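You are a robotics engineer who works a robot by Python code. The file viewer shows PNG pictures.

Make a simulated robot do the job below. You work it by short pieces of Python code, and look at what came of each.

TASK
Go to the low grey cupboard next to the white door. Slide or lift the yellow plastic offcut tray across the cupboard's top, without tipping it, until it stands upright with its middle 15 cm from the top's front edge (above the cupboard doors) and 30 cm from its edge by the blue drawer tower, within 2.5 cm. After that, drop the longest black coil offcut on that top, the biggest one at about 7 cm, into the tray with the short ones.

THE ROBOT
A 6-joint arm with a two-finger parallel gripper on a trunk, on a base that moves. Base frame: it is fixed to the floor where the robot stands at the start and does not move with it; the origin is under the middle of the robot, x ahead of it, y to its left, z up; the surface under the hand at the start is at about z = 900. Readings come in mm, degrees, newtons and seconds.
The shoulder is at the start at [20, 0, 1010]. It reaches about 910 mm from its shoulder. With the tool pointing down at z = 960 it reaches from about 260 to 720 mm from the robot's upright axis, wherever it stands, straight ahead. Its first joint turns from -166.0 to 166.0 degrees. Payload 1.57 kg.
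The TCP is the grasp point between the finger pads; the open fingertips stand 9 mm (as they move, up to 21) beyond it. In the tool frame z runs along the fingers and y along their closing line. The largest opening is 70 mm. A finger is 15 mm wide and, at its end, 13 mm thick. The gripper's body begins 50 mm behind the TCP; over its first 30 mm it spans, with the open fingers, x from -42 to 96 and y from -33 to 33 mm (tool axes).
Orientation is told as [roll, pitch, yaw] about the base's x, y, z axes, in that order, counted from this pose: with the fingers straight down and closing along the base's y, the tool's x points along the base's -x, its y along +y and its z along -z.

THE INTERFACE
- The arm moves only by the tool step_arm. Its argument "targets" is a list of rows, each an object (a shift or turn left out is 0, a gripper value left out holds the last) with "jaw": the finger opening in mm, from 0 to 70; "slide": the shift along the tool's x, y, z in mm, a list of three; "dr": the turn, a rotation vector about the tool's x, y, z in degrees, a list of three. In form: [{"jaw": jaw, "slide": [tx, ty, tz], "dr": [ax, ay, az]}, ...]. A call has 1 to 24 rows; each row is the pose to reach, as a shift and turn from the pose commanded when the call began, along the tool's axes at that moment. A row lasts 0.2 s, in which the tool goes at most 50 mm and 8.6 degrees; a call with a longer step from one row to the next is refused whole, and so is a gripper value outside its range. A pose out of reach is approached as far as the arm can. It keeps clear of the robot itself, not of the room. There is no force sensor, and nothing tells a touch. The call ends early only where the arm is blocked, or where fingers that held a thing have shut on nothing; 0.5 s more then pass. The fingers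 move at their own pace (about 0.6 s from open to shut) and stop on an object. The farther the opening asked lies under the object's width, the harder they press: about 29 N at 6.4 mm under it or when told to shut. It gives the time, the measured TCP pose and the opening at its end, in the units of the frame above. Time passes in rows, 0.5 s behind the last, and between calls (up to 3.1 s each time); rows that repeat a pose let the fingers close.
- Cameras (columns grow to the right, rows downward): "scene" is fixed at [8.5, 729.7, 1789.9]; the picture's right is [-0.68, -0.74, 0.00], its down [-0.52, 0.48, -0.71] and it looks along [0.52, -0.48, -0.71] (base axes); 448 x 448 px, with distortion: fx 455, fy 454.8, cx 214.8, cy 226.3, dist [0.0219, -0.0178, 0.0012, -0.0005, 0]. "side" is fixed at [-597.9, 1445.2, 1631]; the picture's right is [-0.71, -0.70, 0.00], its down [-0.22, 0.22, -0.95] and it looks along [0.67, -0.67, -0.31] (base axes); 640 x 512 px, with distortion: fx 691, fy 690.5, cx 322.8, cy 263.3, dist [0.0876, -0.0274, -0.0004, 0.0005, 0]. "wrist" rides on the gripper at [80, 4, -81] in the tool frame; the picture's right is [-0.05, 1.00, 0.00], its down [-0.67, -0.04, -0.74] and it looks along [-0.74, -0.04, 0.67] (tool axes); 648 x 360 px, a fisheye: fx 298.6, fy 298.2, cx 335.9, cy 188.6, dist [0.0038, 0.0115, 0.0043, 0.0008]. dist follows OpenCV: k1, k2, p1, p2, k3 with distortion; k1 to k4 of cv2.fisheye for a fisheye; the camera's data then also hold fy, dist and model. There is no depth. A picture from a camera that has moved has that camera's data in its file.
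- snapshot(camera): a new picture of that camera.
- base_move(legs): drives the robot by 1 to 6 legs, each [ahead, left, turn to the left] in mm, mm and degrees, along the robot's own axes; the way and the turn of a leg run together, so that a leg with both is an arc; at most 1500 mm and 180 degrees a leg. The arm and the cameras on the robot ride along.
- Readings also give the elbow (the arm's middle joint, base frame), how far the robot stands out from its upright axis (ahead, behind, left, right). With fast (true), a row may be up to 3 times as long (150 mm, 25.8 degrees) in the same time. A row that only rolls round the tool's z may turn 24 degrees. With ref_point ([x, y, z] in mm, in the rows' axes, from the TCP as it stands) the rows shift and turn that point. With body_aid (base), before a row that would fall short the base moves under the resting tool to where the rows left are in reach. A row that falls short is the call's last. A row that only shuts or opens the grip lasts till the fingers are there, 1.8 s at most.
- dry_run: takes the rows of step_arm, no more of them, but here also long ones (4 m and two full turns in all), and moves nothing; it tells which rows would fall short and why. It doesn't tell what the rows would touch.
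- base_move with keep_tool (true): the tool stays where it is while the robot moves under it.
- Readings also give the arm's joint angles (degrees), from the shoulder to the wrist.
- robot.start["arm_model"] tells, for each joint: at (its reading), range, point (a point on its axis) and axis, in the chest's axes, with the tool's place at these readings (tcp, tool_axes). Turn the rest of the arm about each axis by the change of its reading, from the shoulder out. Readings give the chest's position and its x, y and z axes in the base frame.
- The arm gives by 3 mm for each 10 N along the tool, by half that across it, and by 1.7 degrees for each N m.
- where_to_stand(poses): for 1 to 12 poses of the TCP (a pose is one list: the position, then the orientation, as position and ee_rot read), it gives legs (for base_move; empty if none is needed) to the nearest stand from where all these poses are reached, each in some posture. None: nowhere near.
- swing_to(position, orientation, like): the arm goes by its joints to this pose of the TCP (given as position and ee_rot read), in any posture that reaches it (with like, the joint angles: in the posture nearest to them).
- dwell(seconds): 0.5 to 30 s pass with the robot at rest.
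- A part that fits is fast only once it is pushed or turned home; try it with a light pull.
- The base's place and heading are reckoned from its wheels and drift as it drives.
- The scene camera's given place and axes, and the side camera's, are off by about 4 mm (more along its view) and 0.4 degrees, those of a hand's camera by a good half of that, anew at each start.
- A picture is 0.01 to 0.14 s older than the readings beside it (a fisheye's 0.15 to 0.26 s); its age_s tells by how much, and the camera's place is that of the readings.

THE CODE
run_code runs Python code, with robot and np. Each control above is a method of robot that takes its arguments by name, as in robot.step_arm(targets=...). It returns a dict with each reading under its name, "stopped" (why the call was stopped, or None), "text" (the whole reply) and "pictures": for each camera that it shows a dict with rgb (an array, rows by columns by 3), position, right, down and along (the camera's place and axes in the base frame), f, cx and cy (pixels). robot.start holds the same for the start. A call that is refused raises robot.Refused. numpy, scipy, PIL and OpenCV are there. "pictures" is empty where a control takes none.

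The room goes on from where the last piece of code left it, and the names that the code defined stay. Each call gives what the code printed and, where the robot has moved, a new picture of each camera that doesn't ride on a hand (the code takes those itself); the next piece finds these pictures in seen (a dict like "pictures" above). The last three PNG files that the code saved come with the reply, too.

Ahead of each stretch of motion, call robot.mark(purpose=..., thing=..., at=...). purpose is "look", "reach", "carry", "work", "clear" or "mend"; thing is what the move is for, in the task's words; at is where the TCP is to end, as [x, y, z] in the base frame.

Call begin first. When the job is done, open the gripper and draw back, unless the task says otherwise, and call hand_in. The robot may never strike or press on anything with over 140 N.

Request:
begin()

```text
The code runs in /workdir/runs/start0.
time: 0.0
position: [394.1, 84.0, 1300.5]
ee_rot: [0.0, -0.1, 0.1]
width: 69.5
joint angles: [-12.6, 0.7, 0.0, 75.7, 0.0, 103.5, 12.5]
elbow: [62.7, 10.9, 1373.0]
robot x, y, heading: [-4.0, -0.7, 0.1]
stands out: [440.0, 325.0, 285.0, 285.0]
chest position: [0.0, 0.6, 1008.8]
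chest axes: [[1.0, 0.0, -0.0008], [0.0, 1.0, -0.001], [0.0008, 0.001, 1.0]]
at 0 s; pictures: scene, side
```

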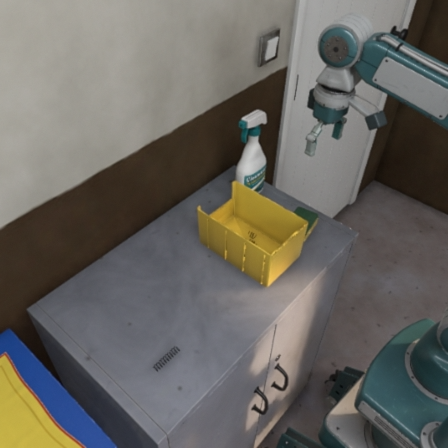

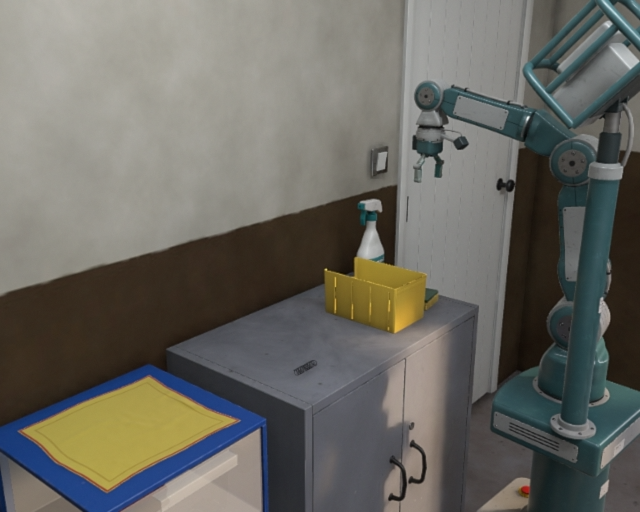

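```python
from PIL import Image
import cv2, json
print({k:(v if k not in('pictures','text') else '') for k,v in robot.start.items()})
P={}
for c in ['scene','side','wrist']:
    r=robot.snapshot(camera=c)
    P[c]=r['pictures'][c]
    print(c,{k:v for k,v in P[c].items() if k!='rgb'})
def save(p,name,box=None,s=2):
    im=Image.fromarray(p['rgb'] if isinstance(p,dict) else p)
    if box: im=im.crop(box)
    im=im.resize((int(im.width*s),int(im.height*s)),Image.BICUBIC); im.save(name)
save(P['scene'],'a.png',s=3); save(P['side'],'b.png',(140,170,520,512),s=4); save(P['wrist'],'c.png',s=2)
```

```text
{'stopped': None, 'text': '', 'time': 0.0, 'position': [394.1, 84.0, 1300.5], 'ee_rot': [0.0, -0.1, 0.1], 'width': 69.5, 'joint angles': [-12.6, 0.7, 0.0, 75.7, 0.0, 103.5, 12.5], 'elbow': [62.7, 10.9, 1373.0], 'robot x, y, heading': [-4.0, -0.7, 0.1], 'stands out': [440.0, 325.0, 285.0, 285.0], 'chest position': [0.0, 0.6, 1008.8], 'chest axes': [[1.0, 0.0, -0.0008], [0.0, 1.0, -0.001], [0.0008, 0.001, 1.0]], 'pictures': '', 'arm_model': {'at': [-12.56, 0.69, 0.0, 75.68, 0.0, 103.48, 12.45], 'range': [[-164.0, 164.0], [-84.0, 118.0], [0.0, 0.0], [2.0, 147.0], [-164.0, 164.0], [-115.0, 115.0], [-172.0, 172.0]], 'point': [[19.3, -0.8, -166.4], [19.2, -1.0, 1.1], [20.4, -0.8, 109.8], [60.2, 7.9, 362.9], [160.1, 30.1, 426.9], [390.8, 81.5, 484.5], [391.1, 81.6, 414.5]], 'axis': [[0.0008, 0.001, -1.0], [-0.2175, 0.9761, 0.0008], [0.0, 0.0, 0.0], [-0.2175, 0.9761, 0.0008], [0.9484, 0.2111, 0.2366], [-0.2175, 0.9761, 0.0008], [0.0034, 0.0016, -1.0]], 'slides': [False, False, False, False, False, False, False], 'tcp': [391.5, 81.8, 293.4], 'tool_axes': [[-1.0, -0.0019, -0.0034], [-0.0019, 1.0, 0.0016], [0.0034, 0.0016, -1.0]]}}
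scene {'position': array([   8.5,  729.7, 1789.9]), 'right': array([-0.6763, -0.7366,  0.    ]), 'down': array([-0.5209,  0.4782, -0.7071]), 'along': array([ 0.5209, -0.4782, -0.7071]), 'f': 455.0, 'cx': 214.8, 'cy': 226.3, 'fy': 454.8, 'dist': array([ 0.0219, -0.0178,  0.0012, -0.0005,  0.    ]), 'model': 'radial', 'age_s': 0.018}
side {'position': array([-597.9, 1445.2, 1631. ]), 'right': array([-0.7097, -0.7045,  0.    ]), 'down': array([-0.218 ,  0.2197, -0.9509]), 'along': array([ 0.6699, -0.6749, -0.3095]), 'f': 691.0, 'cx': 322.8, 'cy': 263.3, 'fy': 690.5, 'dist': array([ 0.0876, -0.0274, -0.0004,  0.0005,  0.    ]), 'model': 'radial', 'age_s': 0.017}
wrist {'position': array([ 314. ,   88.5, 1381.5]), 'right': array([0.0511, 0.9987, 0.0013]), 'down': array([ 0.6658, -0.0351,  0.7453]), 'along': array([ 0.7444, -0.0372, -0.6666]), 'f': 298.6, 'cx': 335.9, 'cy': 188.6, 'fy': 298.2, 'dist': array([0.0038, 0.0115, 0.0043, 0.0008]), 'model': 'fisheye', 'age_s': 0.171}
at 0 s; pictures: a.png, b.png, c.png
```

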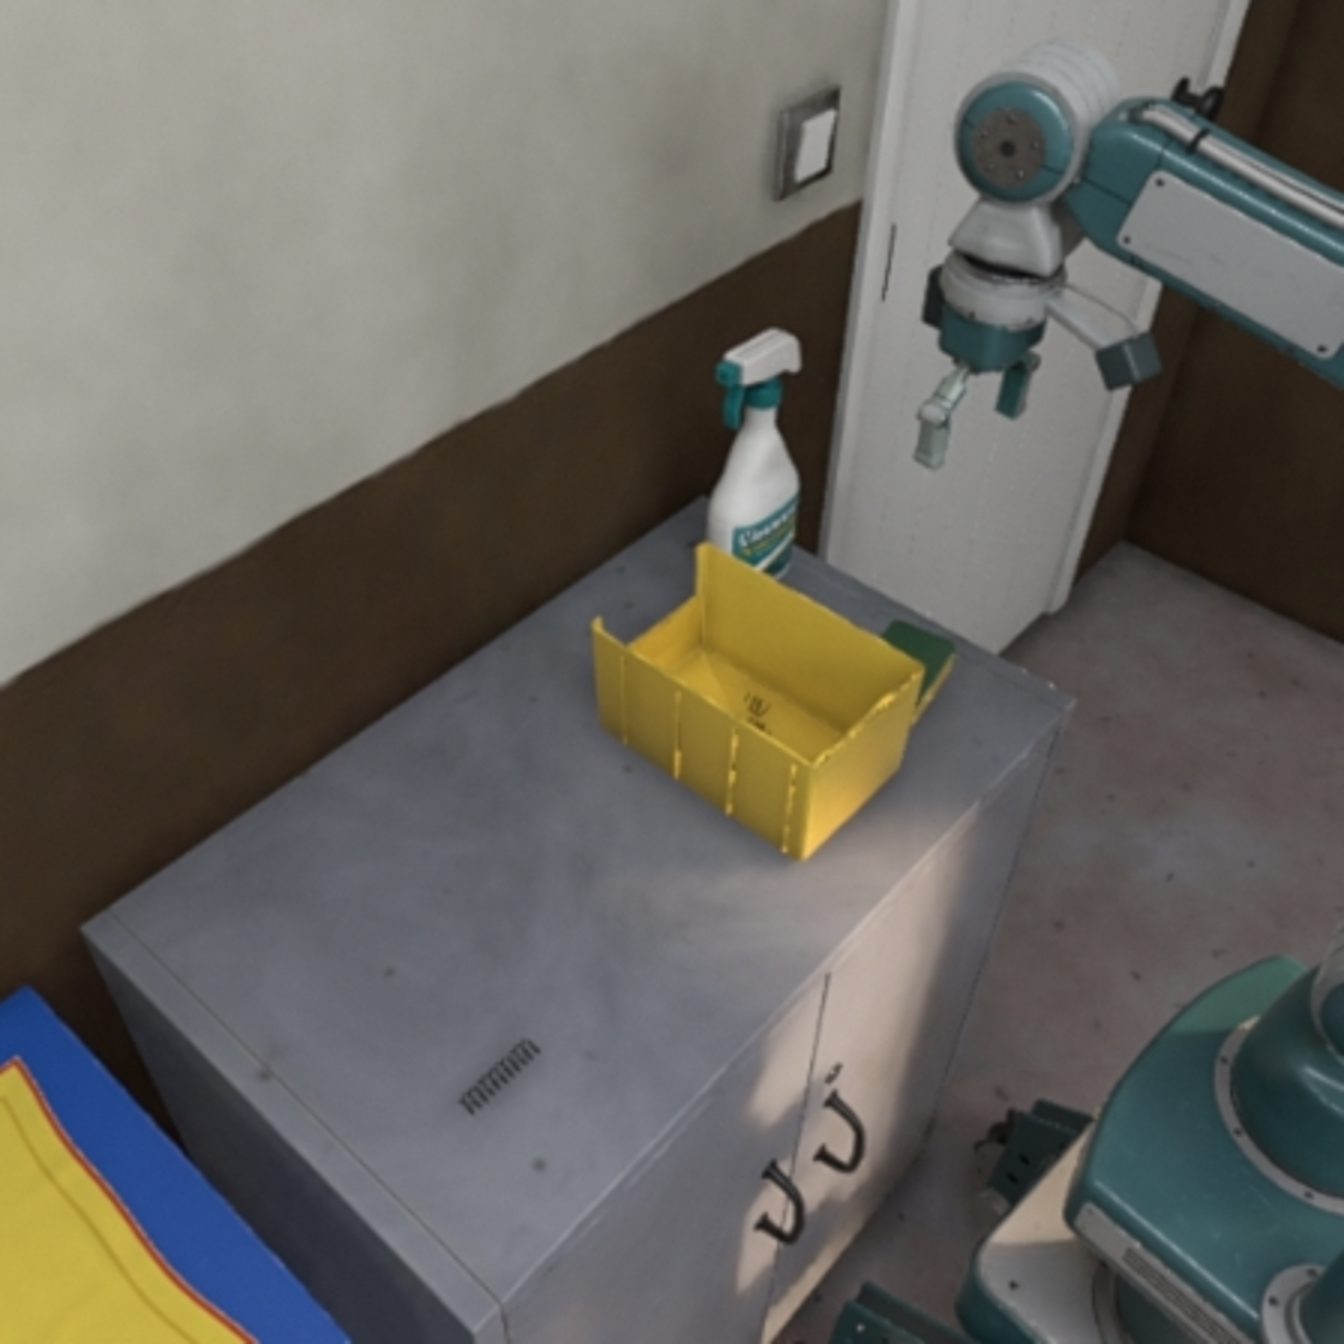

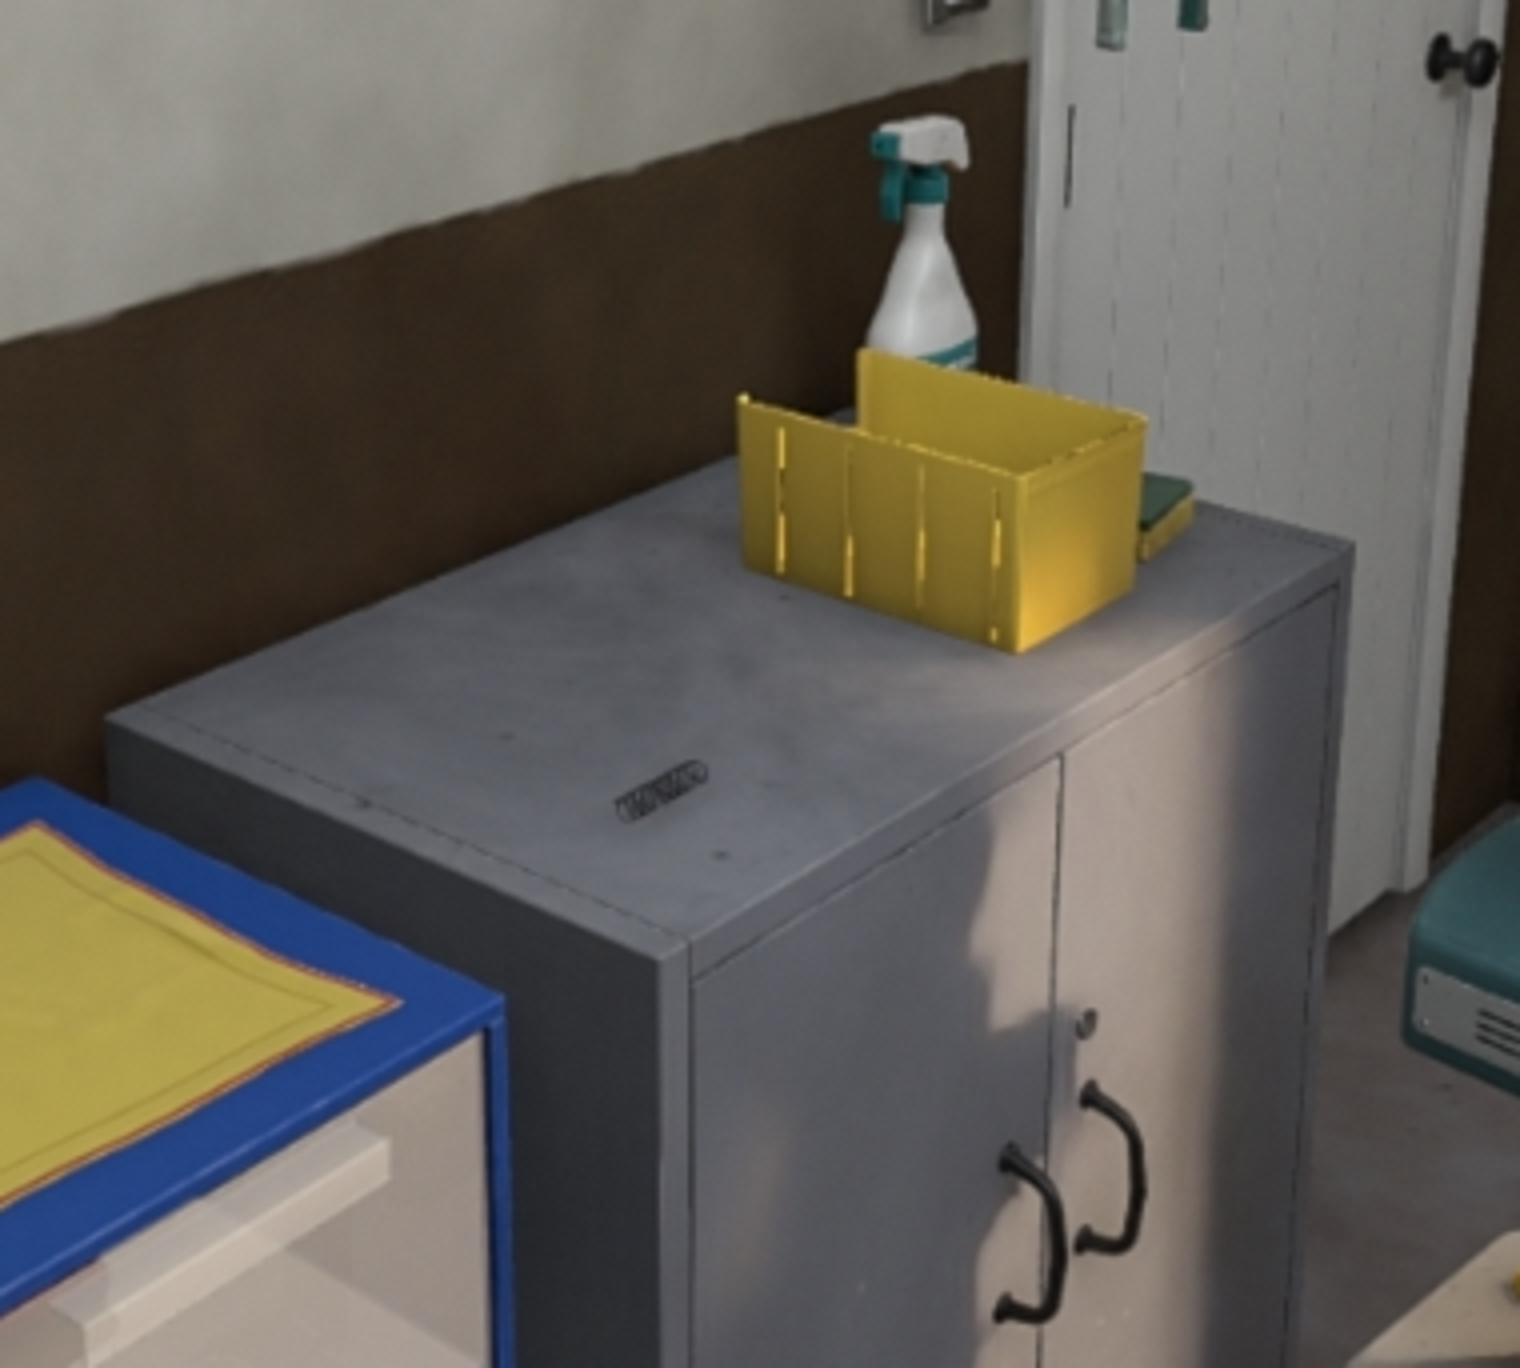

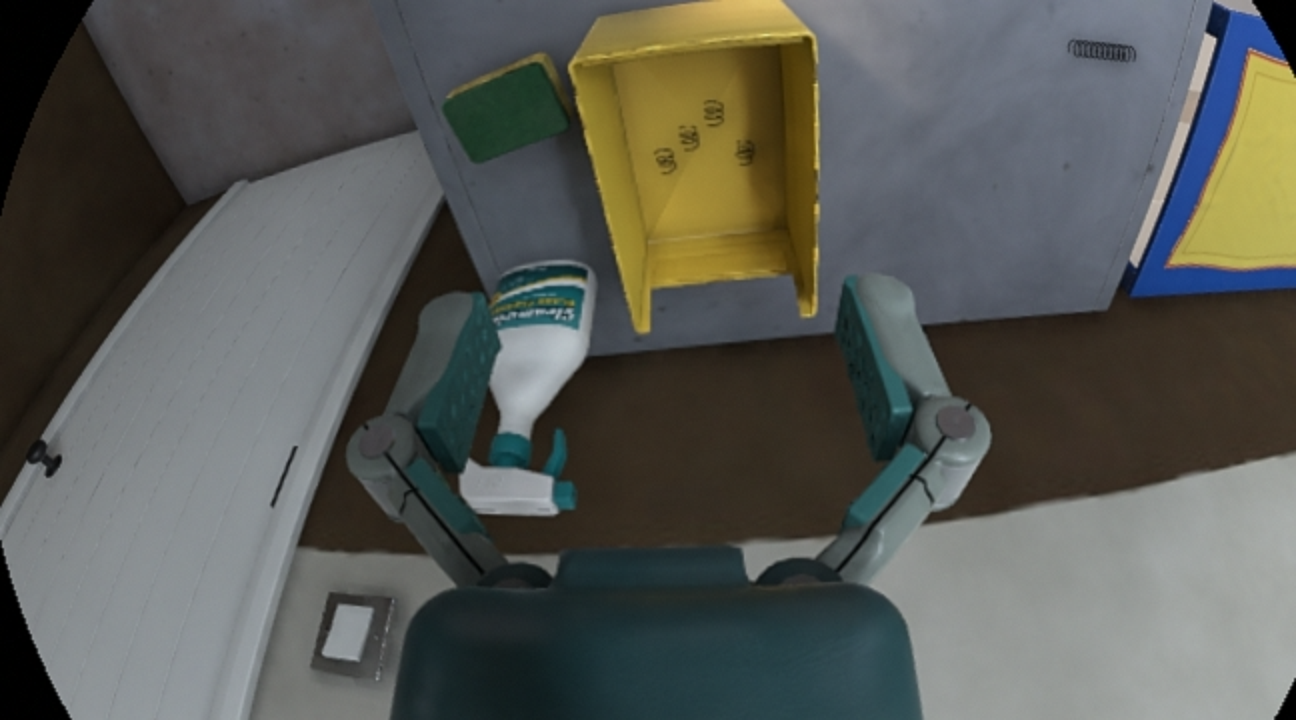

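```python
def Kof(p): return np.array([[p['f'],0,p['cx']],[0,p['fy'],p['cy']],[0,0,1.]])
def Rof(p): return np.array([p['right'],p['down'],p['along']],float)
def ray(p,uv):
    pt=np.array(uv,float).reshape(1,1,2)
    if p['model']=='fisheye': n=cv2.fisheye.undistortPoints(pt,Kof(p),np.array(p['dist'],float))
    else: n=cv2.undistortPoints(pt,Kof(p),np.array(p['dist'],float))
    d=Rof(p).T@np.array([n[0,0,0],n[0,0,1],1]); return np.array(p['position'],float),d/np.linalg.norm(d)
def proj(p,X):
    X=np.array(X,float).reshape(-1,3); Xc=((X-p['position'])@Rof(p).T).reshape(-1,1,3)
    if p['model']=='fisheye': u,_=cv2.fisheye.projectPoints(Xc,np.zeros(3),np.zeros(3),Kof(p),np.array(p['dist'],float))
    else: u,_=cv2.projectPoints(Xc,np.zeros(3),np.zeros(3),Kof(p),np.array(p['dist'],float))
    return u.reshape(-1,2)
def onz(p,uv,z):
    o,d=ray(p,uv); return o+d*(z-o[2])/d[2]
def tri(obs):
    A=np.zeros((3,3));b=np.zeros(3)
    for p,uv in obs:
        o,d=ray(p,uv);M=np.eye(3)-np.outer(d,d);A+=M;b+=M@o
    X=np.linalg.solve(A,b)
    return X.round(1),[ (proj(p,X)[0]-uv).round(1) for p,uv in obs]
np.set_printoptions(suppress=True,precision=2)
S=lambda x,y:(P['scene'],np.array([(x+.5)/3-.5,(y+.5)/3-.5]))
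D=lambda x,y:(P['side'],np.array([140+(x+.5)/4-.5,170+(y+.5)/4-.5]))
W=lambda x,y:(P['wrist'],np.array([(x+.5)/2-.5,(y+.5)/2-.5]))
pts={'BL':[S(81,929),D(105,716),W(1108,310)],
'FL':[S(474,1331),D(660,960)],
'FR':[S(1077,702),D(1356,542)],
'rim NL':[S(809,765),D(1021,477),W(815,34)],
'rim NR':[S(924,667),D(1146,417),W(571,64)],
'rim FL':[S(595,622),D(741,398),W(815,316)],
'rim FR':[S(705,544),D(866,350),W(637,332)],
'bot NL':[S(802,860),D(1017,652)],
'coilL':[S(465,1107),D(621,811),W(1135,55)],
'coilR':[S(535,1045),D(704,770),W(1070,47)]}
for k,v in pts.items(): print(k,tri(v),[onz(p,u,900).round(0) for p,u in v])
save(P['scene'],'a.png',(185,165,335,300),s=9); save(P['side'],'b.png',(310,245,450,345),s=10); save(P['wrist'],'c.png',(210,0,430,180),s=6)
```

```text
BL (array([751.4, 628.1, 908. ]), [array([ 3.6, -1.8]), array([-1.1,  3.1]), array([2. , 2.3])]) [array([759., 636., 900.]), array([779., 607., 900.]), array([751., 626., 900.])]
FL (array([305.1, 593.5, 916.9]), [array([2.3, 0.4]), array([-2. , -0.4])]) [array([314., 594., 900.]), array([322., 571., 900.])]
FR (array([ 363.1, -123.2,  925. ]), [array([ 3.2, -0.1]), array([-2.9,  0.5])]) [array([ 379., -141.,  900.]), array([ 393., -188.,  900.])]
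rim NL (array([ 416.1,  174.1, 1030.5]), [array([ 5.4, -1.9]), array([-1.5,  2.8]), array([5.4, 4.9])]) [array([491.,  94., 900.]), array([ 649., -125.,  900.]), array([446., 197., 900.])]
rim NR (array([ 426.7,   30.3, 1033.1]), [array([ 4.4, -2.8]), array([-1.1,  2.4]), array([5.8, 2.3])]) [array([501., -75., 900.]), array([ 667., -307.,  900.]), array([465.,  -1., 900.])]
rim FL (array([ 641.8,  192.7, 1033.2]), [array([ 3.5, -1.6]), array([-1.1,  2.7]), array([3. , 3.1])]) [array([755., 110., 900.]), array([ 935., -109.,  900.]), array([758., 225., 900.])]
rim FR (array([ 657.2,   49.1, 1029.8]), [array([ 3.9, -2.4]), array([-0.7,  3.1]), array([4.1, 3.3])]) [array([768., -50., 900.]), array([ 951., -281.,  900.]), array([773.,  26., 900.])]
bot NL (array([408.3, 186.4, 926. ]), [array([2.6, 0.2]), array([-2.4, -0. ])]) [array([425., 174., 900.]), array([441., 136., 900.])]
coilL (array([426.4, 504.4, 917.7]), [array([ 3.6, -1.3]), array([-0.9,  2.4]), array([2.4, 2.9])]) [array([438., 507., 900.]), array([459., 472., 900.]), array([426., 512., 900.])]
coilR (array([433.1, 434.3, 913.6]), [array([ 4.5, -2.3]), array([-1.3,  3.2]), array([3.5, 3.1])]) [array([442., 440., 900.]), array([463., 401., 900.]), array([432., 435., 900.])]
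at 0 s; pictures: a.png, b.png, c.png
```

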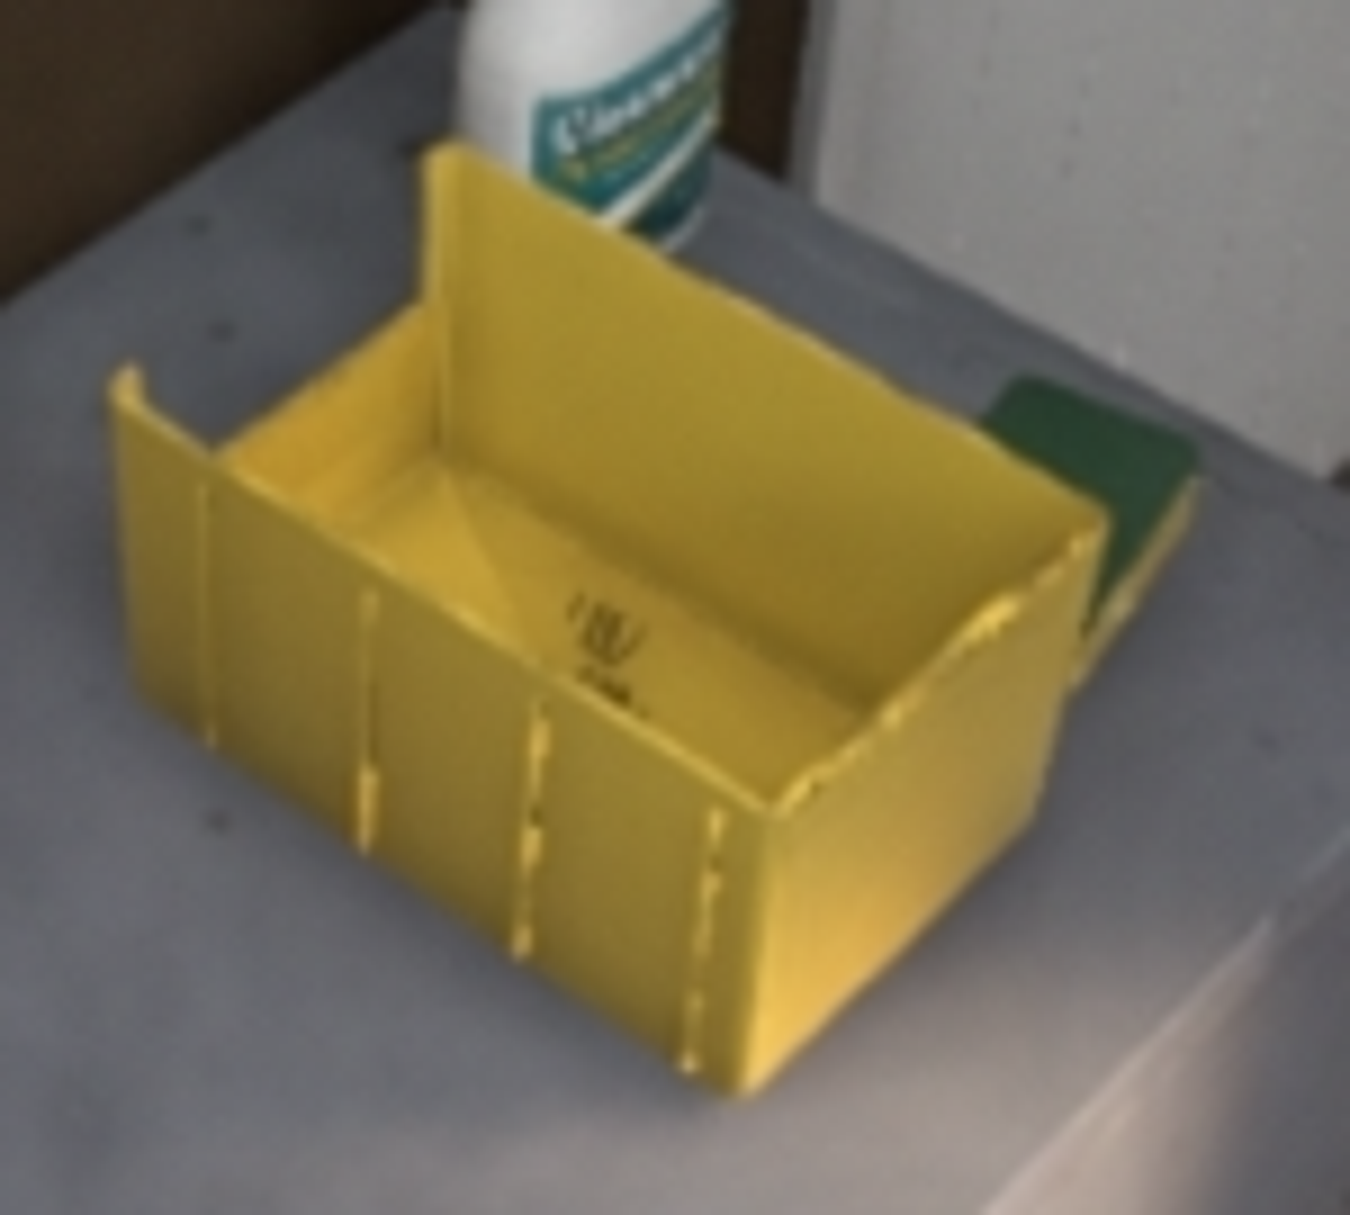

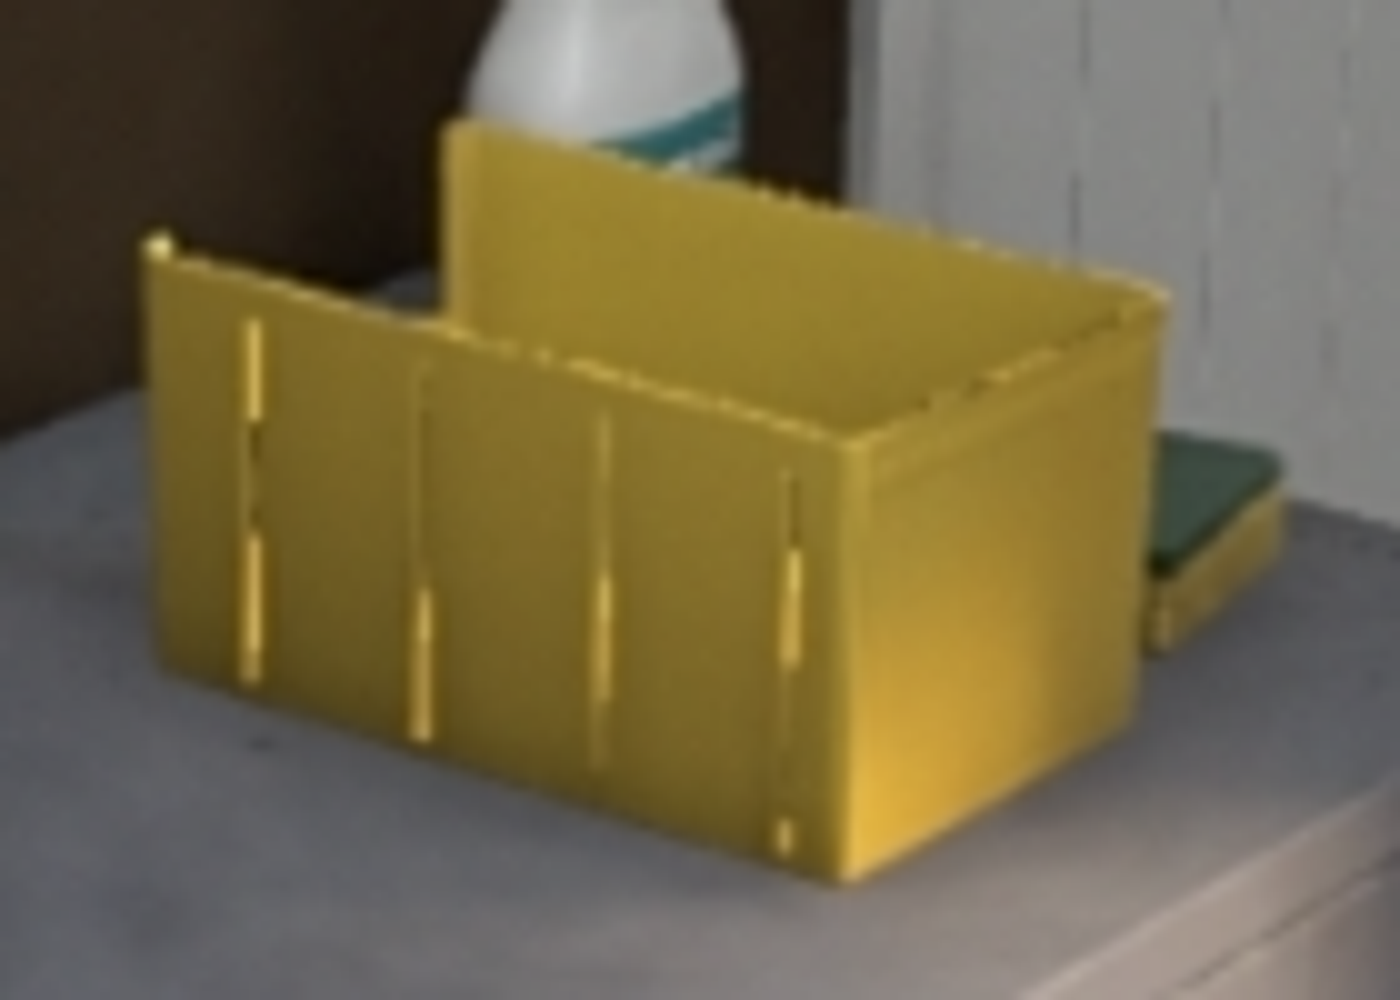

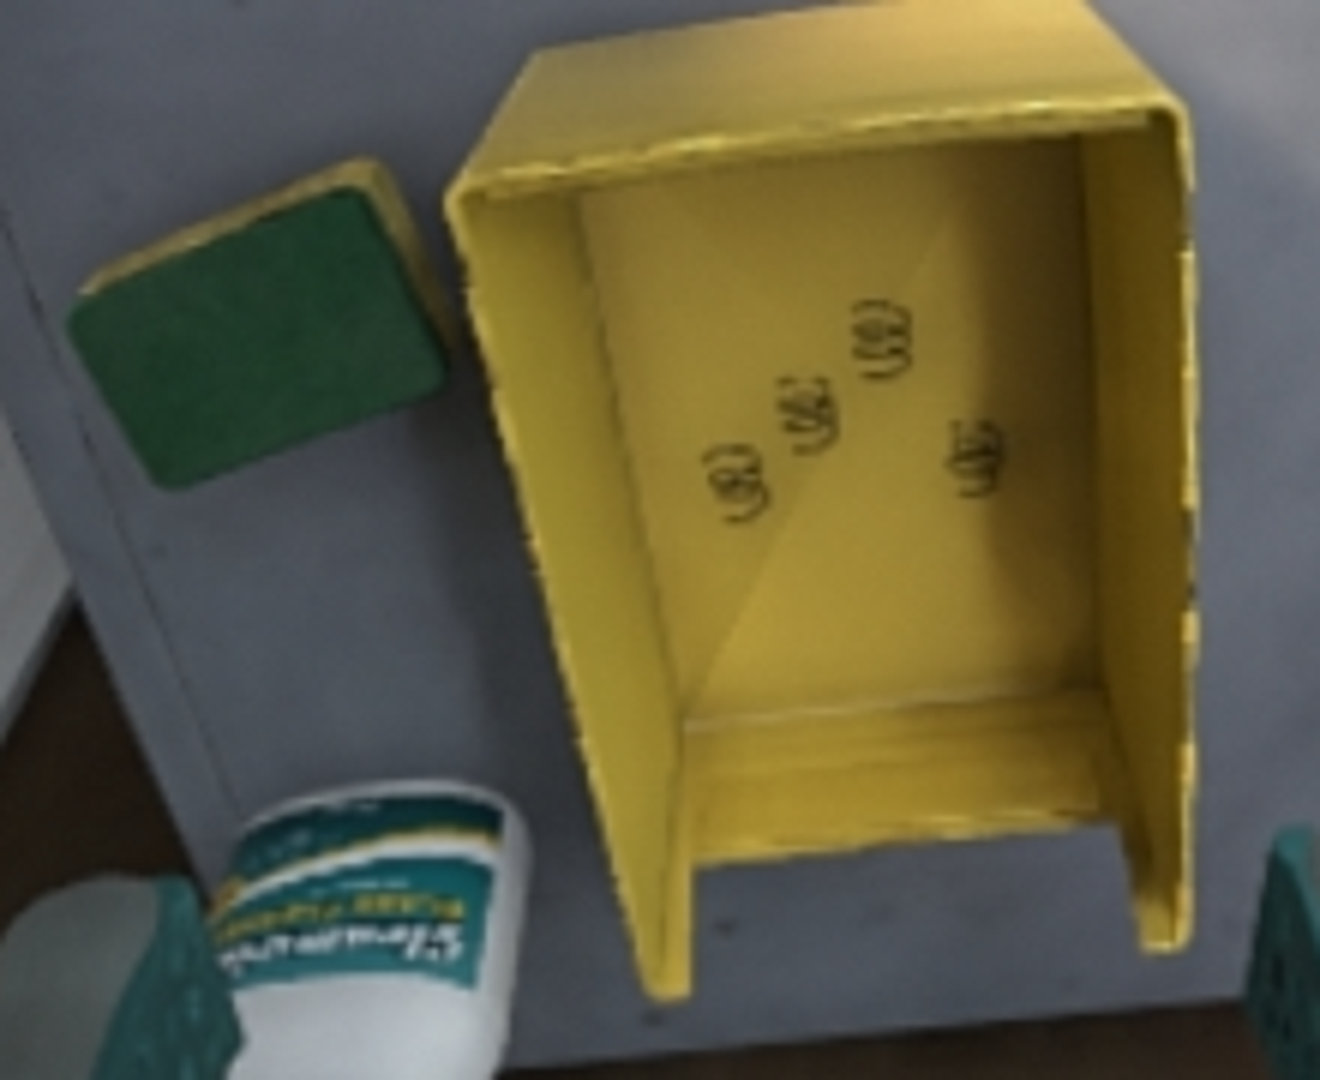

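```python
def avg(c,n=6):
    ps=[robot.snapshot(camera=c)['pictures'][c] for i in range(n)]
    p=dict(ps[-1]); p['rgb']=np.mean([q['rgb'].astype(float) for q in ps],0).round().astype(np.uint8); return p
P={c:avg(c,4) for c in P}
def gam(a,g=0.7): return (255*(a/255.)**g).astype(np.uint8)
save(gam(P['scene']['rgb']),'a.png',(0,280,230,448),s=6)
save(gam(P['wrist']['rgb']),'c.png',(420,0,648,180),s=6)
a=Image.fromarray(P['scene']['rgb']).crop((250,10,400,170)).resize((900,960),Image.BICUBIC)
b=Image.fromarray(P['side']['rgb']).crop((350,70,500,230)).resize((900,960),Image.BICUBIC)
im=Image.new('RGB',(1800,960));im.paste(a,(0,0));im.paste(b,(900,0));im.save('b.png')
```

```text
at 0 s; pictures: a.png, c.png, b.png
```

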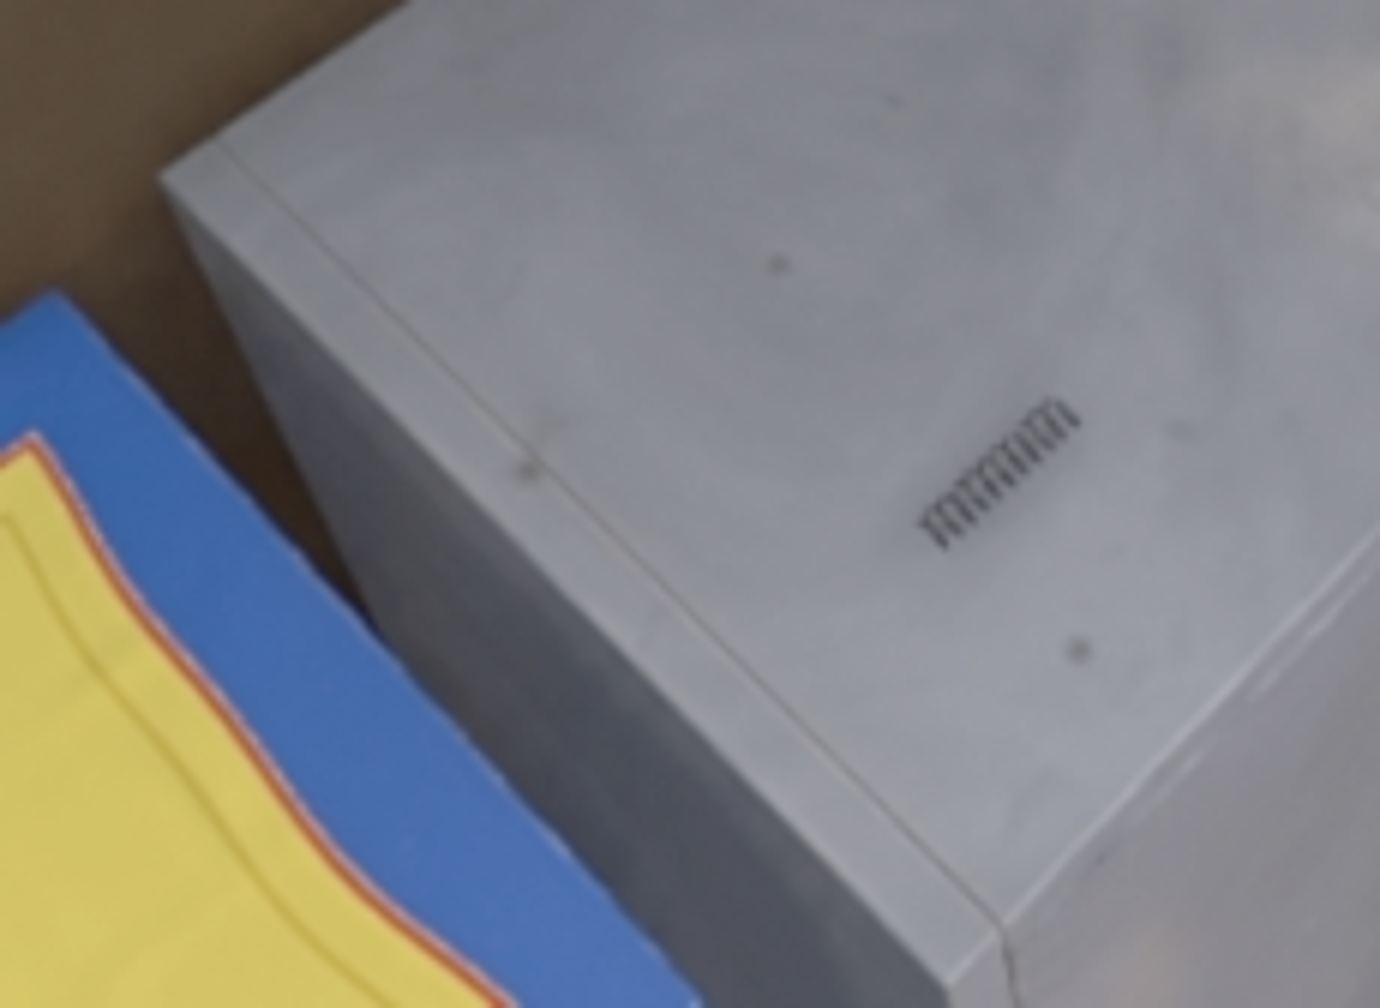

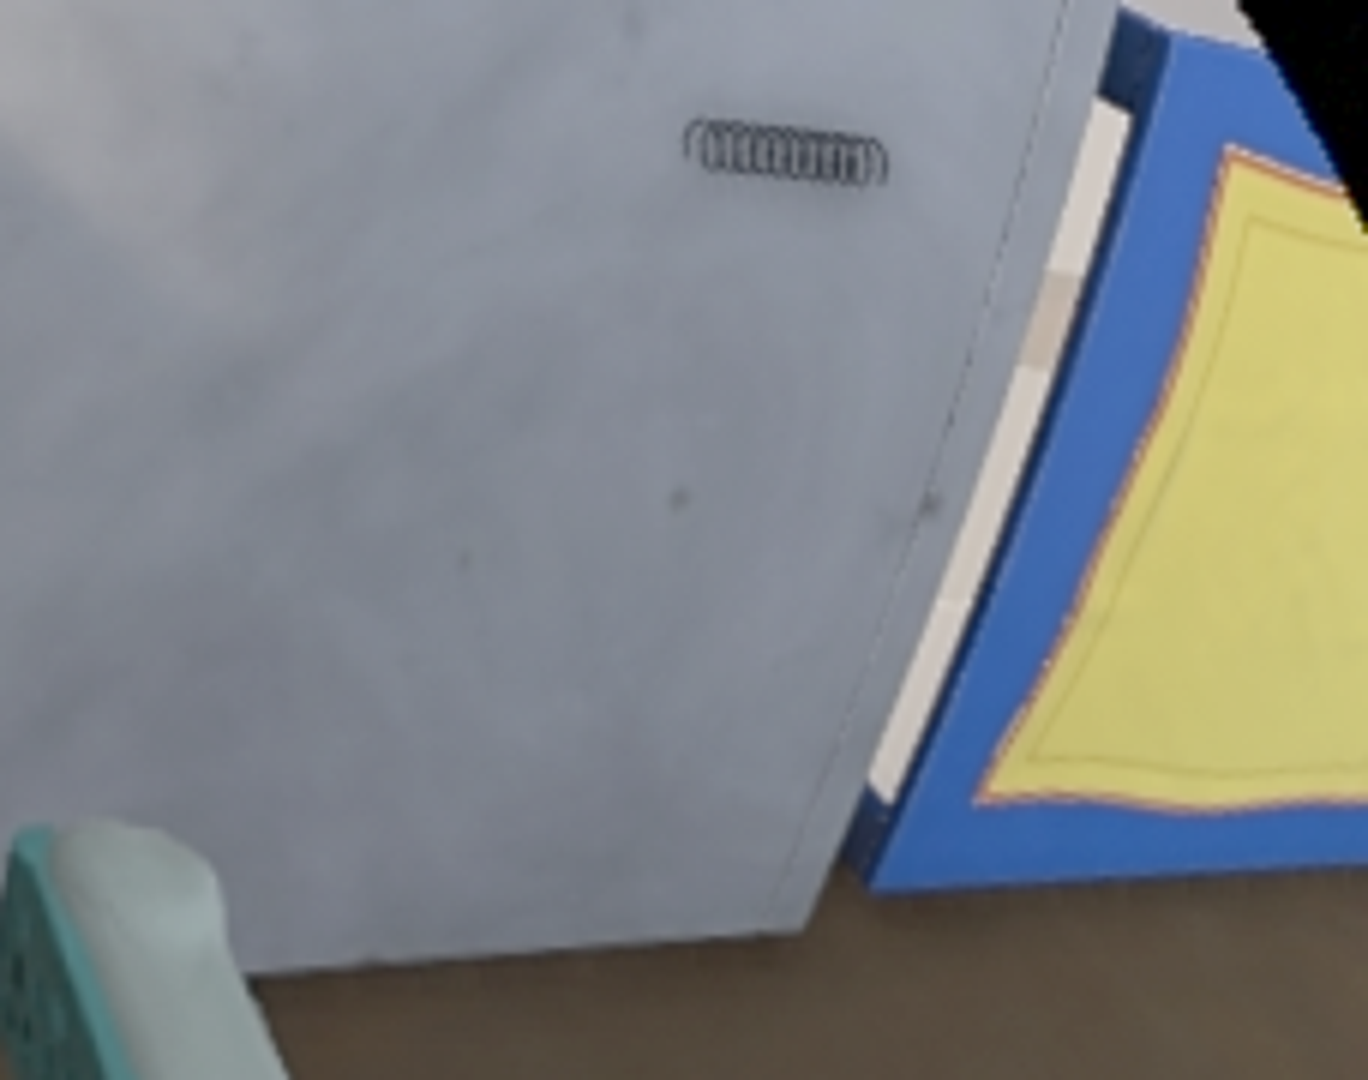

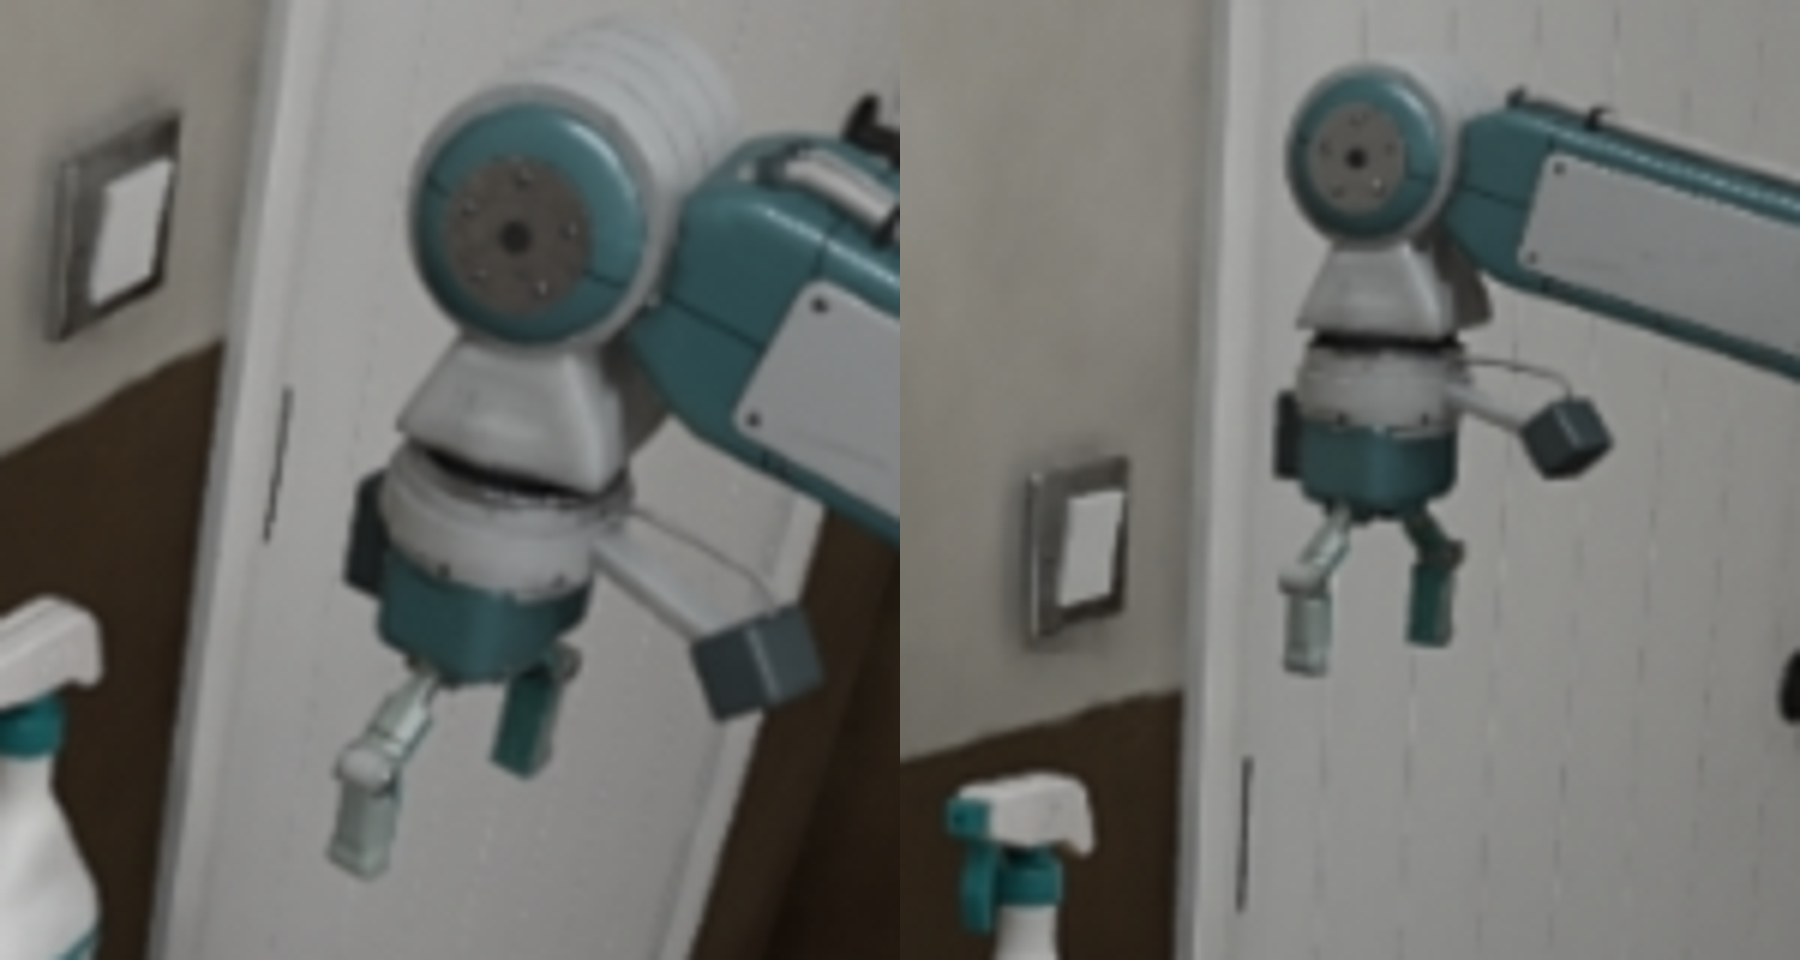

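```python
from scipy.optimize import least_squares
from scipy.spatial.transform import Rotation as Rot
def mk(c,x0,y0,s): return lambda x,y:(c,np.array([x0+(x+.5)/s-.5,y0+(y+.5)/s-.5]))
S=mk('scene',0,0,3);D=mk('side',140,170,4);W=mk('w0',0,0,2)
S2=mk('scene',0,280,6);W2=mk('w0',420,0,6);S3=mk('scene',250,10,6);D3=mk('side',350-150,70,6)
S4=mk('scene',185,165,9);D4=mk('side',310,245,10);W4=mk('w0',210,0,6)
R0=np.diag([-1.,1,-1])
def Rtool(e): return Rot.from_euler('xyz',e,degrees=True).as_matrix()@R0
CAM={'scene':P['scene'],'side':P['side'],'w0':P['wrist']}
pts={'BL':[S2(158,177),D(105,716),W2(804,931)],
'FL':[S2(946,983),D(660,960)],
'FL2':[S2(1000,927),D(690,942)],
'FR':[S(1077,702),D(1356,542)],
's1':[S2(778,265),D(507,736),W2(679,498)],
's2':[S2(528,470),D(364,804),W2(931,504)],
's3':[S2(1078,650),D(721,854)],
's4':[S2(1180,430),W2(632,22)],
's5':[S4(219,821),D4(261,742)],
's6':[S2(895,101),W2(464,560)],
's7':[S4(222,331),W4(724,927)],
's8':[S4(197,222),W4(655,1019)],
'cloth':[S2(35,432),D(37,820),W2(975,803)],
'cloth2':[D(402,1002),W2(1228,146)],
'blue':[S2(56,288),D(37,775),W2(872,893)],
'rNL':[S4(768,815),D4(850,445),W4(1183,102)],
'rNR':[S4(1110,517),D4(1168,294),W4(446,187)],
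'rFL':[S4(110,385),D4(146,245),W4(1190,950)],
'rFR':[S4(450,140),D4(466,120),W4(648,1000)],
'bNL':[S4(740,1099),D4(845,885)],
'bNR':[S4(1035,815),D4(1135,718),W4(535,52)],
'hingeT':[S3(289,388),D3(1249,757),W(297,447)],
'hingeB':[S3(267,542),D3(1241,911)],
'hub':[S3(515,236),D3(1356,158)],
'sc1':[S3(820,304),D3(1560,168)],
'sc2':[S3(753,418),D3(1532,258)],
'sw1':[S3(180,115),D3(1129,457),W(311,669)],
'fL':[S3(360,864),D3(1308,668)],
'fR':[S3(521,764),D3(1429,641)],
'lock':[S(833,1073),D(1086,1023)],
'coil':[S2(999,472),D(662,791),W2(786,153)],
}
pts['hingeT']=[S3(289,388),D3(1249,757),W(273,506)];pts['hingeB'].append(W(297,447))
TOP=['BL','FL','FL2','FR','s1','s2','s3','s4','s5','s6','s7','s8','bNL','bNR']
KNOWN={'fL':([394.1,84+40,1291.5],2.),'fR':([394.1,84-40,1291.5],2.)}
def adj(p,v):
    q=dict(p);R=Rof(p);Rn=Rot.from_rotvec(np.radians(v[3:])).as_matrix()@R
    q['position']=np.array(p['position'])+R.T@v[:3];q['right'],q['down'],q['along']=Rn;return q
def BA(pts,verbose=True):
    names=list(pts);X0=np.array([tri([(CAM[c],u) for c,u in pts[k]])[0] for k in names])
    def cams(x): return {c:adj(CAM[c],x[0:6] if c=='scene' else x[6:12] if c=='side' else x[12:18]) for c in CAM}
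    def f(x):
        C=cams(x);X=dict(zip(names,x[19:].reshape(-1,3)));r=[]
        r+=list(x[:18]/np.array([3,3,5,.3,.3,.3]*2+[2,2,2,.2,.2,.2]))
        for k in names:
            for c,u in pts[k]: r+=list((proj(C[c],X[k])[0]-u)/.5)
            if k in TOP: r.append((X[k][2]-x[18])/.5)
            if k in KNOWN: r+=list((X[k]-KNOWN[k][0])/KNOWN[k][1])
        a=X['BL']-X['FL'];b=X['FR']-X['FL'];r.append(a@b/np.linalg.norm(a)/np.linalg.norm(b)/.003)
        return np.array(r)
    s=least_squares(f,np.r_[np.zeros(18),900,X0.ravel()],loss='soft_l1',f_scale=2,x_scale='jac')
    x=s.x;C=cams(x);X=dict(zip(names,x[19:].reshape(-1,3)))
    print(x[:18].reshape(3,6),x[18],s.cost)
    if verbose:
        for k in names: print(k,X[k].round(1),[(proj(C[c],X[k])[0]-u).round(1) for c,u in pts[k]])
    return x,C,X
x,C,X=BA(pts)
```

```text
[[ 3.28 -2.13 -1.37  0.02 -0.45  0.11]
 [ 0.24  1.47 -1.09  0.41  0.02 -0.03]
 [ 1.39  1.39  2.22  0.08  0.09 -0.04]] 898.7577970988863 15.67404661408619
BL [755.1 625.4 898.8] [array([ 0.3, -0.3]), array([-0.2,  0.1]), array([-0.1, -0.3])]
FL [308.3 585.8 898.7] [array([-0. ,  0.5]), array([-0. , -0.3])]
FL2 [310.4 562.5 898.6] [array([0.1, 0.2]), array([-0.1, -0.4])]
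FR [ 372.2 -155.7  898.7] [array([-0.3, -0.1]), array([ 0.1, -0.2])]
s1 [559.  472.6 898.8] [array([ 0.1, -0.1]), array([0. , 0.2]), array([0.1, 0.1])]
s2 [548.9 587.6 898.8] [array([ 0.1, -0. ]), array([0.2, 0.4]), array([0.1, 0.4])]
s3 [364.2 486.1 898.8] [array([ 0.1, -0. ]), array([-0.1,  0.1])]
s4 [403.  406.  898.7] [array([ 0.1, -0. ]), array([0.1, 0.1])]
s5 [588.7 201.  898.8] [array([-0.1, -0. ]), array([ 0.1, -0. ])]
s6 [589.9 394.3 898.8] [array([0. , 0.1]), array([0. , 0.1])]
s7 [744.7  55.9 898.7] [array([ 0.4, -0.1]), array([0.3, 0.2])]
s8 [790.1  26.4 898.7] [array([0.3, 0.2]), array([0.1, 0.3])]
cloth [695.3 709.3 881.8] [array([-0.2, -0. ]), array([0.3, 0.1]), array([-0. ,  0.1])]
cloth2 [394.  685.9 880.8] [array([-0.2, -0.2]), array([-0.1, -0.3])]
blue [749.6 676.4 880. ] [array([-0.1, -0. ]), array([ 0.1, -0.1]), array([-0.1, -0.1])]
rNL [ 416.1  169.6 1021.2] [array([0.5, 0.2]), array([0. , 0.1]), array([0.1, 0.3])]
rNR [ 428.4   21.  1020.6] [array([ 0.1, -0.4]), array([0.2, 0.3]), array([0.1, 0. ])]
rFL [ 644.6  190.4 1025.7] [array([-0.1,  0. ]), array([-0.3, -0.5]), array([-0.1, -0.4])]
rFR [ 661.6   41.2 1021.3] [array([ 0. , -0.2]), array([0.1, 0.2]), array([ 0.1, -0. ])]
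bNL [418.2 163.5 898.8] [array([ 0.1, -0. ]), array([-0.1,  0. ])]
bNR [429.9  25.6 899. ] [array([-0.2,  0.3]), array([-0. ,  0.5]), array([-0.3,  0.1])]
hingeT [ 845.4 -423.5 1094.7] [array([-0.1,  0.4]), array([-0.2, -0.1]), array([-0.4,  0.2])]
hingeB [ 845.9 -423.  1003.9] [array([-0.3,  0. ]), array([-0.1, -0.3]), array([-0.2, -0.3])]
hub [ 386.1  119.2 1489.5] [array([-0.1,  0. ]), array([ 0.1, -0. ])]
sc1 [ 313.2   91.5 1487.9] [array([ 0.1, -0. ]), array([-0.1,  0. ])]
sc2 [ 322.2   92.3 1454.5] [array([-0.,  0.]), array([ 0., -0.])]
sw1 [ 826.8 -284.8 1284.2] [array([ 0.3, -0.2]), array([-0.1, -0.1]), array([ 0.2, -0.2])]
fL [ 393.5  124.4 1291.6] [array([-0.1, -0.2]), array([0.1, 0.2])]
fR [ 393.1   43.5 1291.5] [array([-0.3, -0. ]), array([ 0.2, -0. ])]
lock [344.1 173.3 666.4] [array([-0.2, -0. ]), array([ 0.2, -0. ])]
coil [431.3 466.7 906.1] [array([-0. , -0.2]), array([-0.1,  0. ]), array([ 0. , -0.2])]
at 0 s; pictures: none, as the robot has not moved
```

```python
from scipy.spatial.transform import Slerp
from scipy.interpolate import BSpline
cmd={'p':np.array(robot.start['position']),'R':Rtool(robot.start['ee_rot']),'j':70.}
def path(ctrl,e,n,jaw=None,rot_span=(0,1),jaw_span=(0,1),start=None):
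    st=start or cmd
    c=np.array([st['p']]+[np.array(q,float) for q in ctrl]);k=min(2,len(c)-1)
    t=np.r_[[0]*k,np.linspace(0,1,len(c)-k+1),[1]*k];Q=BSpline(t,c,k)(np.linspace(0,1,400))
    L=np.r_[0,np.cumsum(np.linalg.norm(np.diff(Q,axis=0),axis=1))]
    sl=Slerp([0,1],Rot.from_matrix([st['R'],Rtool(e)]));out=[]
    ease=lambda a:(1-np.cos(np.pi*np.clip(a,0,1)))/2
    for i in range(1,n+1):
        a=i/n;s=ease(a)*L[-1]
        p=np.array([np.interp(s,L,Q[:,d]) for d in range(3)])
        R=sl(ease((a-rot_span[0])/(rot_span[1]-rot_span[0]))).as_matrix()
        j=st['j'] if jaw is None else st['j']+(jaw-st['j'])*np.clip((a-jaw_span[0])/(jaw_span[1]-jaw_span[0]),0,1)
        out.append({'p':p,'R':R,'j':float(j)})
    return out
def rows(ws): return [{'jaw':round(w['j'],1),'slide':(cmd['R'].T@(w['p']-cmd['p'])).round(3).tolist(),'dr':np.degrees(Rot.from_matrix(cmd['R'].T@w['R']).as_rotvec()).round(3).tolist()} for w in ws]
def run(ws):
    r=robot.step_arm(targets=rows(ws));print(r['text'])
    if r['stopped']: print('STOPPED',r['stopped']);cmd.update(p=np.array(r['position']),R=Rtool(r['ee_rot']),j=ws[-1]['j'])
    else: cmd.update(ws[-1])
    return r
th=np.radians(5.0);U=np.array([np.cos(th),np.sin(th),0]);V=np.array([np.sin(th),-np.cos(th),0]);Z=np.array([0,0,1.])
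goal=X['FL']+150*U+300*V;print('goal',goal)
# ribs along the left wall
for uv in [(252,320),(421,365),(603,410),(790,470)]:
    o,d=ray(C['side'],D4(*uv)[1]);q=o+d*((X['rNL']-o)@V)/(d@V);print('rib',(q-X['rNL'])@U,q[2])
G=X['rNL']+116*U+2*V;G[2]=1008;print(G)
pre=G+Z*62
ws=path([[G[0]-10,G[1]-7,1200],pre],[-1.5,0,5],11,jaw=40,jaw_span=(.3,.9))
print(robot.dry_run(targets=rows(ws))['text'])
robot.mark(purpose='reach',thing='yellow plastic offcut tray',at=G.round().tolist())
r=run(ws)
w1=avg('wrist',3);save(gam(w1['rgb'],.85),'c.png',s=2.5)
```

```text
goal [483.89 300.04 898.7 ]
rib 191.88978483266578 1011.162412175218
rib 134.9041523393143 1011.5384283771816
rib 75.94523509429975 1012.8738029831054
rib 17.703710881448718 1010.5141839496168
[ 531.87  177.72 1008.  ]
every row is in reach
time: 3.2
position: [529.7, 177.9, 1070.4]
ee_rot: [-1.2, -0.2, 5.0]
width: 39.8
joint angles: [-19.6, 24.2, 0.0, 81.5, -1.2, 74.5, 14.9]
elbow: [191.7, 62.1, 1325.4]
joints allow a turn about the tool's z of: [150.0, -180.0]
robot x, y, heading: [-4.0, -0.7, 0.1]
stands out: [578.0, 325.0, 285.0, 285.0]
chest position: [0.5, 1.0, 1008.8]
chest axes: [[1.0, 0.0, -0.0013], [0.0, 1.0, -0.0014], [0.0013, 0.0014, 1.0]]
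at 3 s; pictures: scene, side, c.png
```

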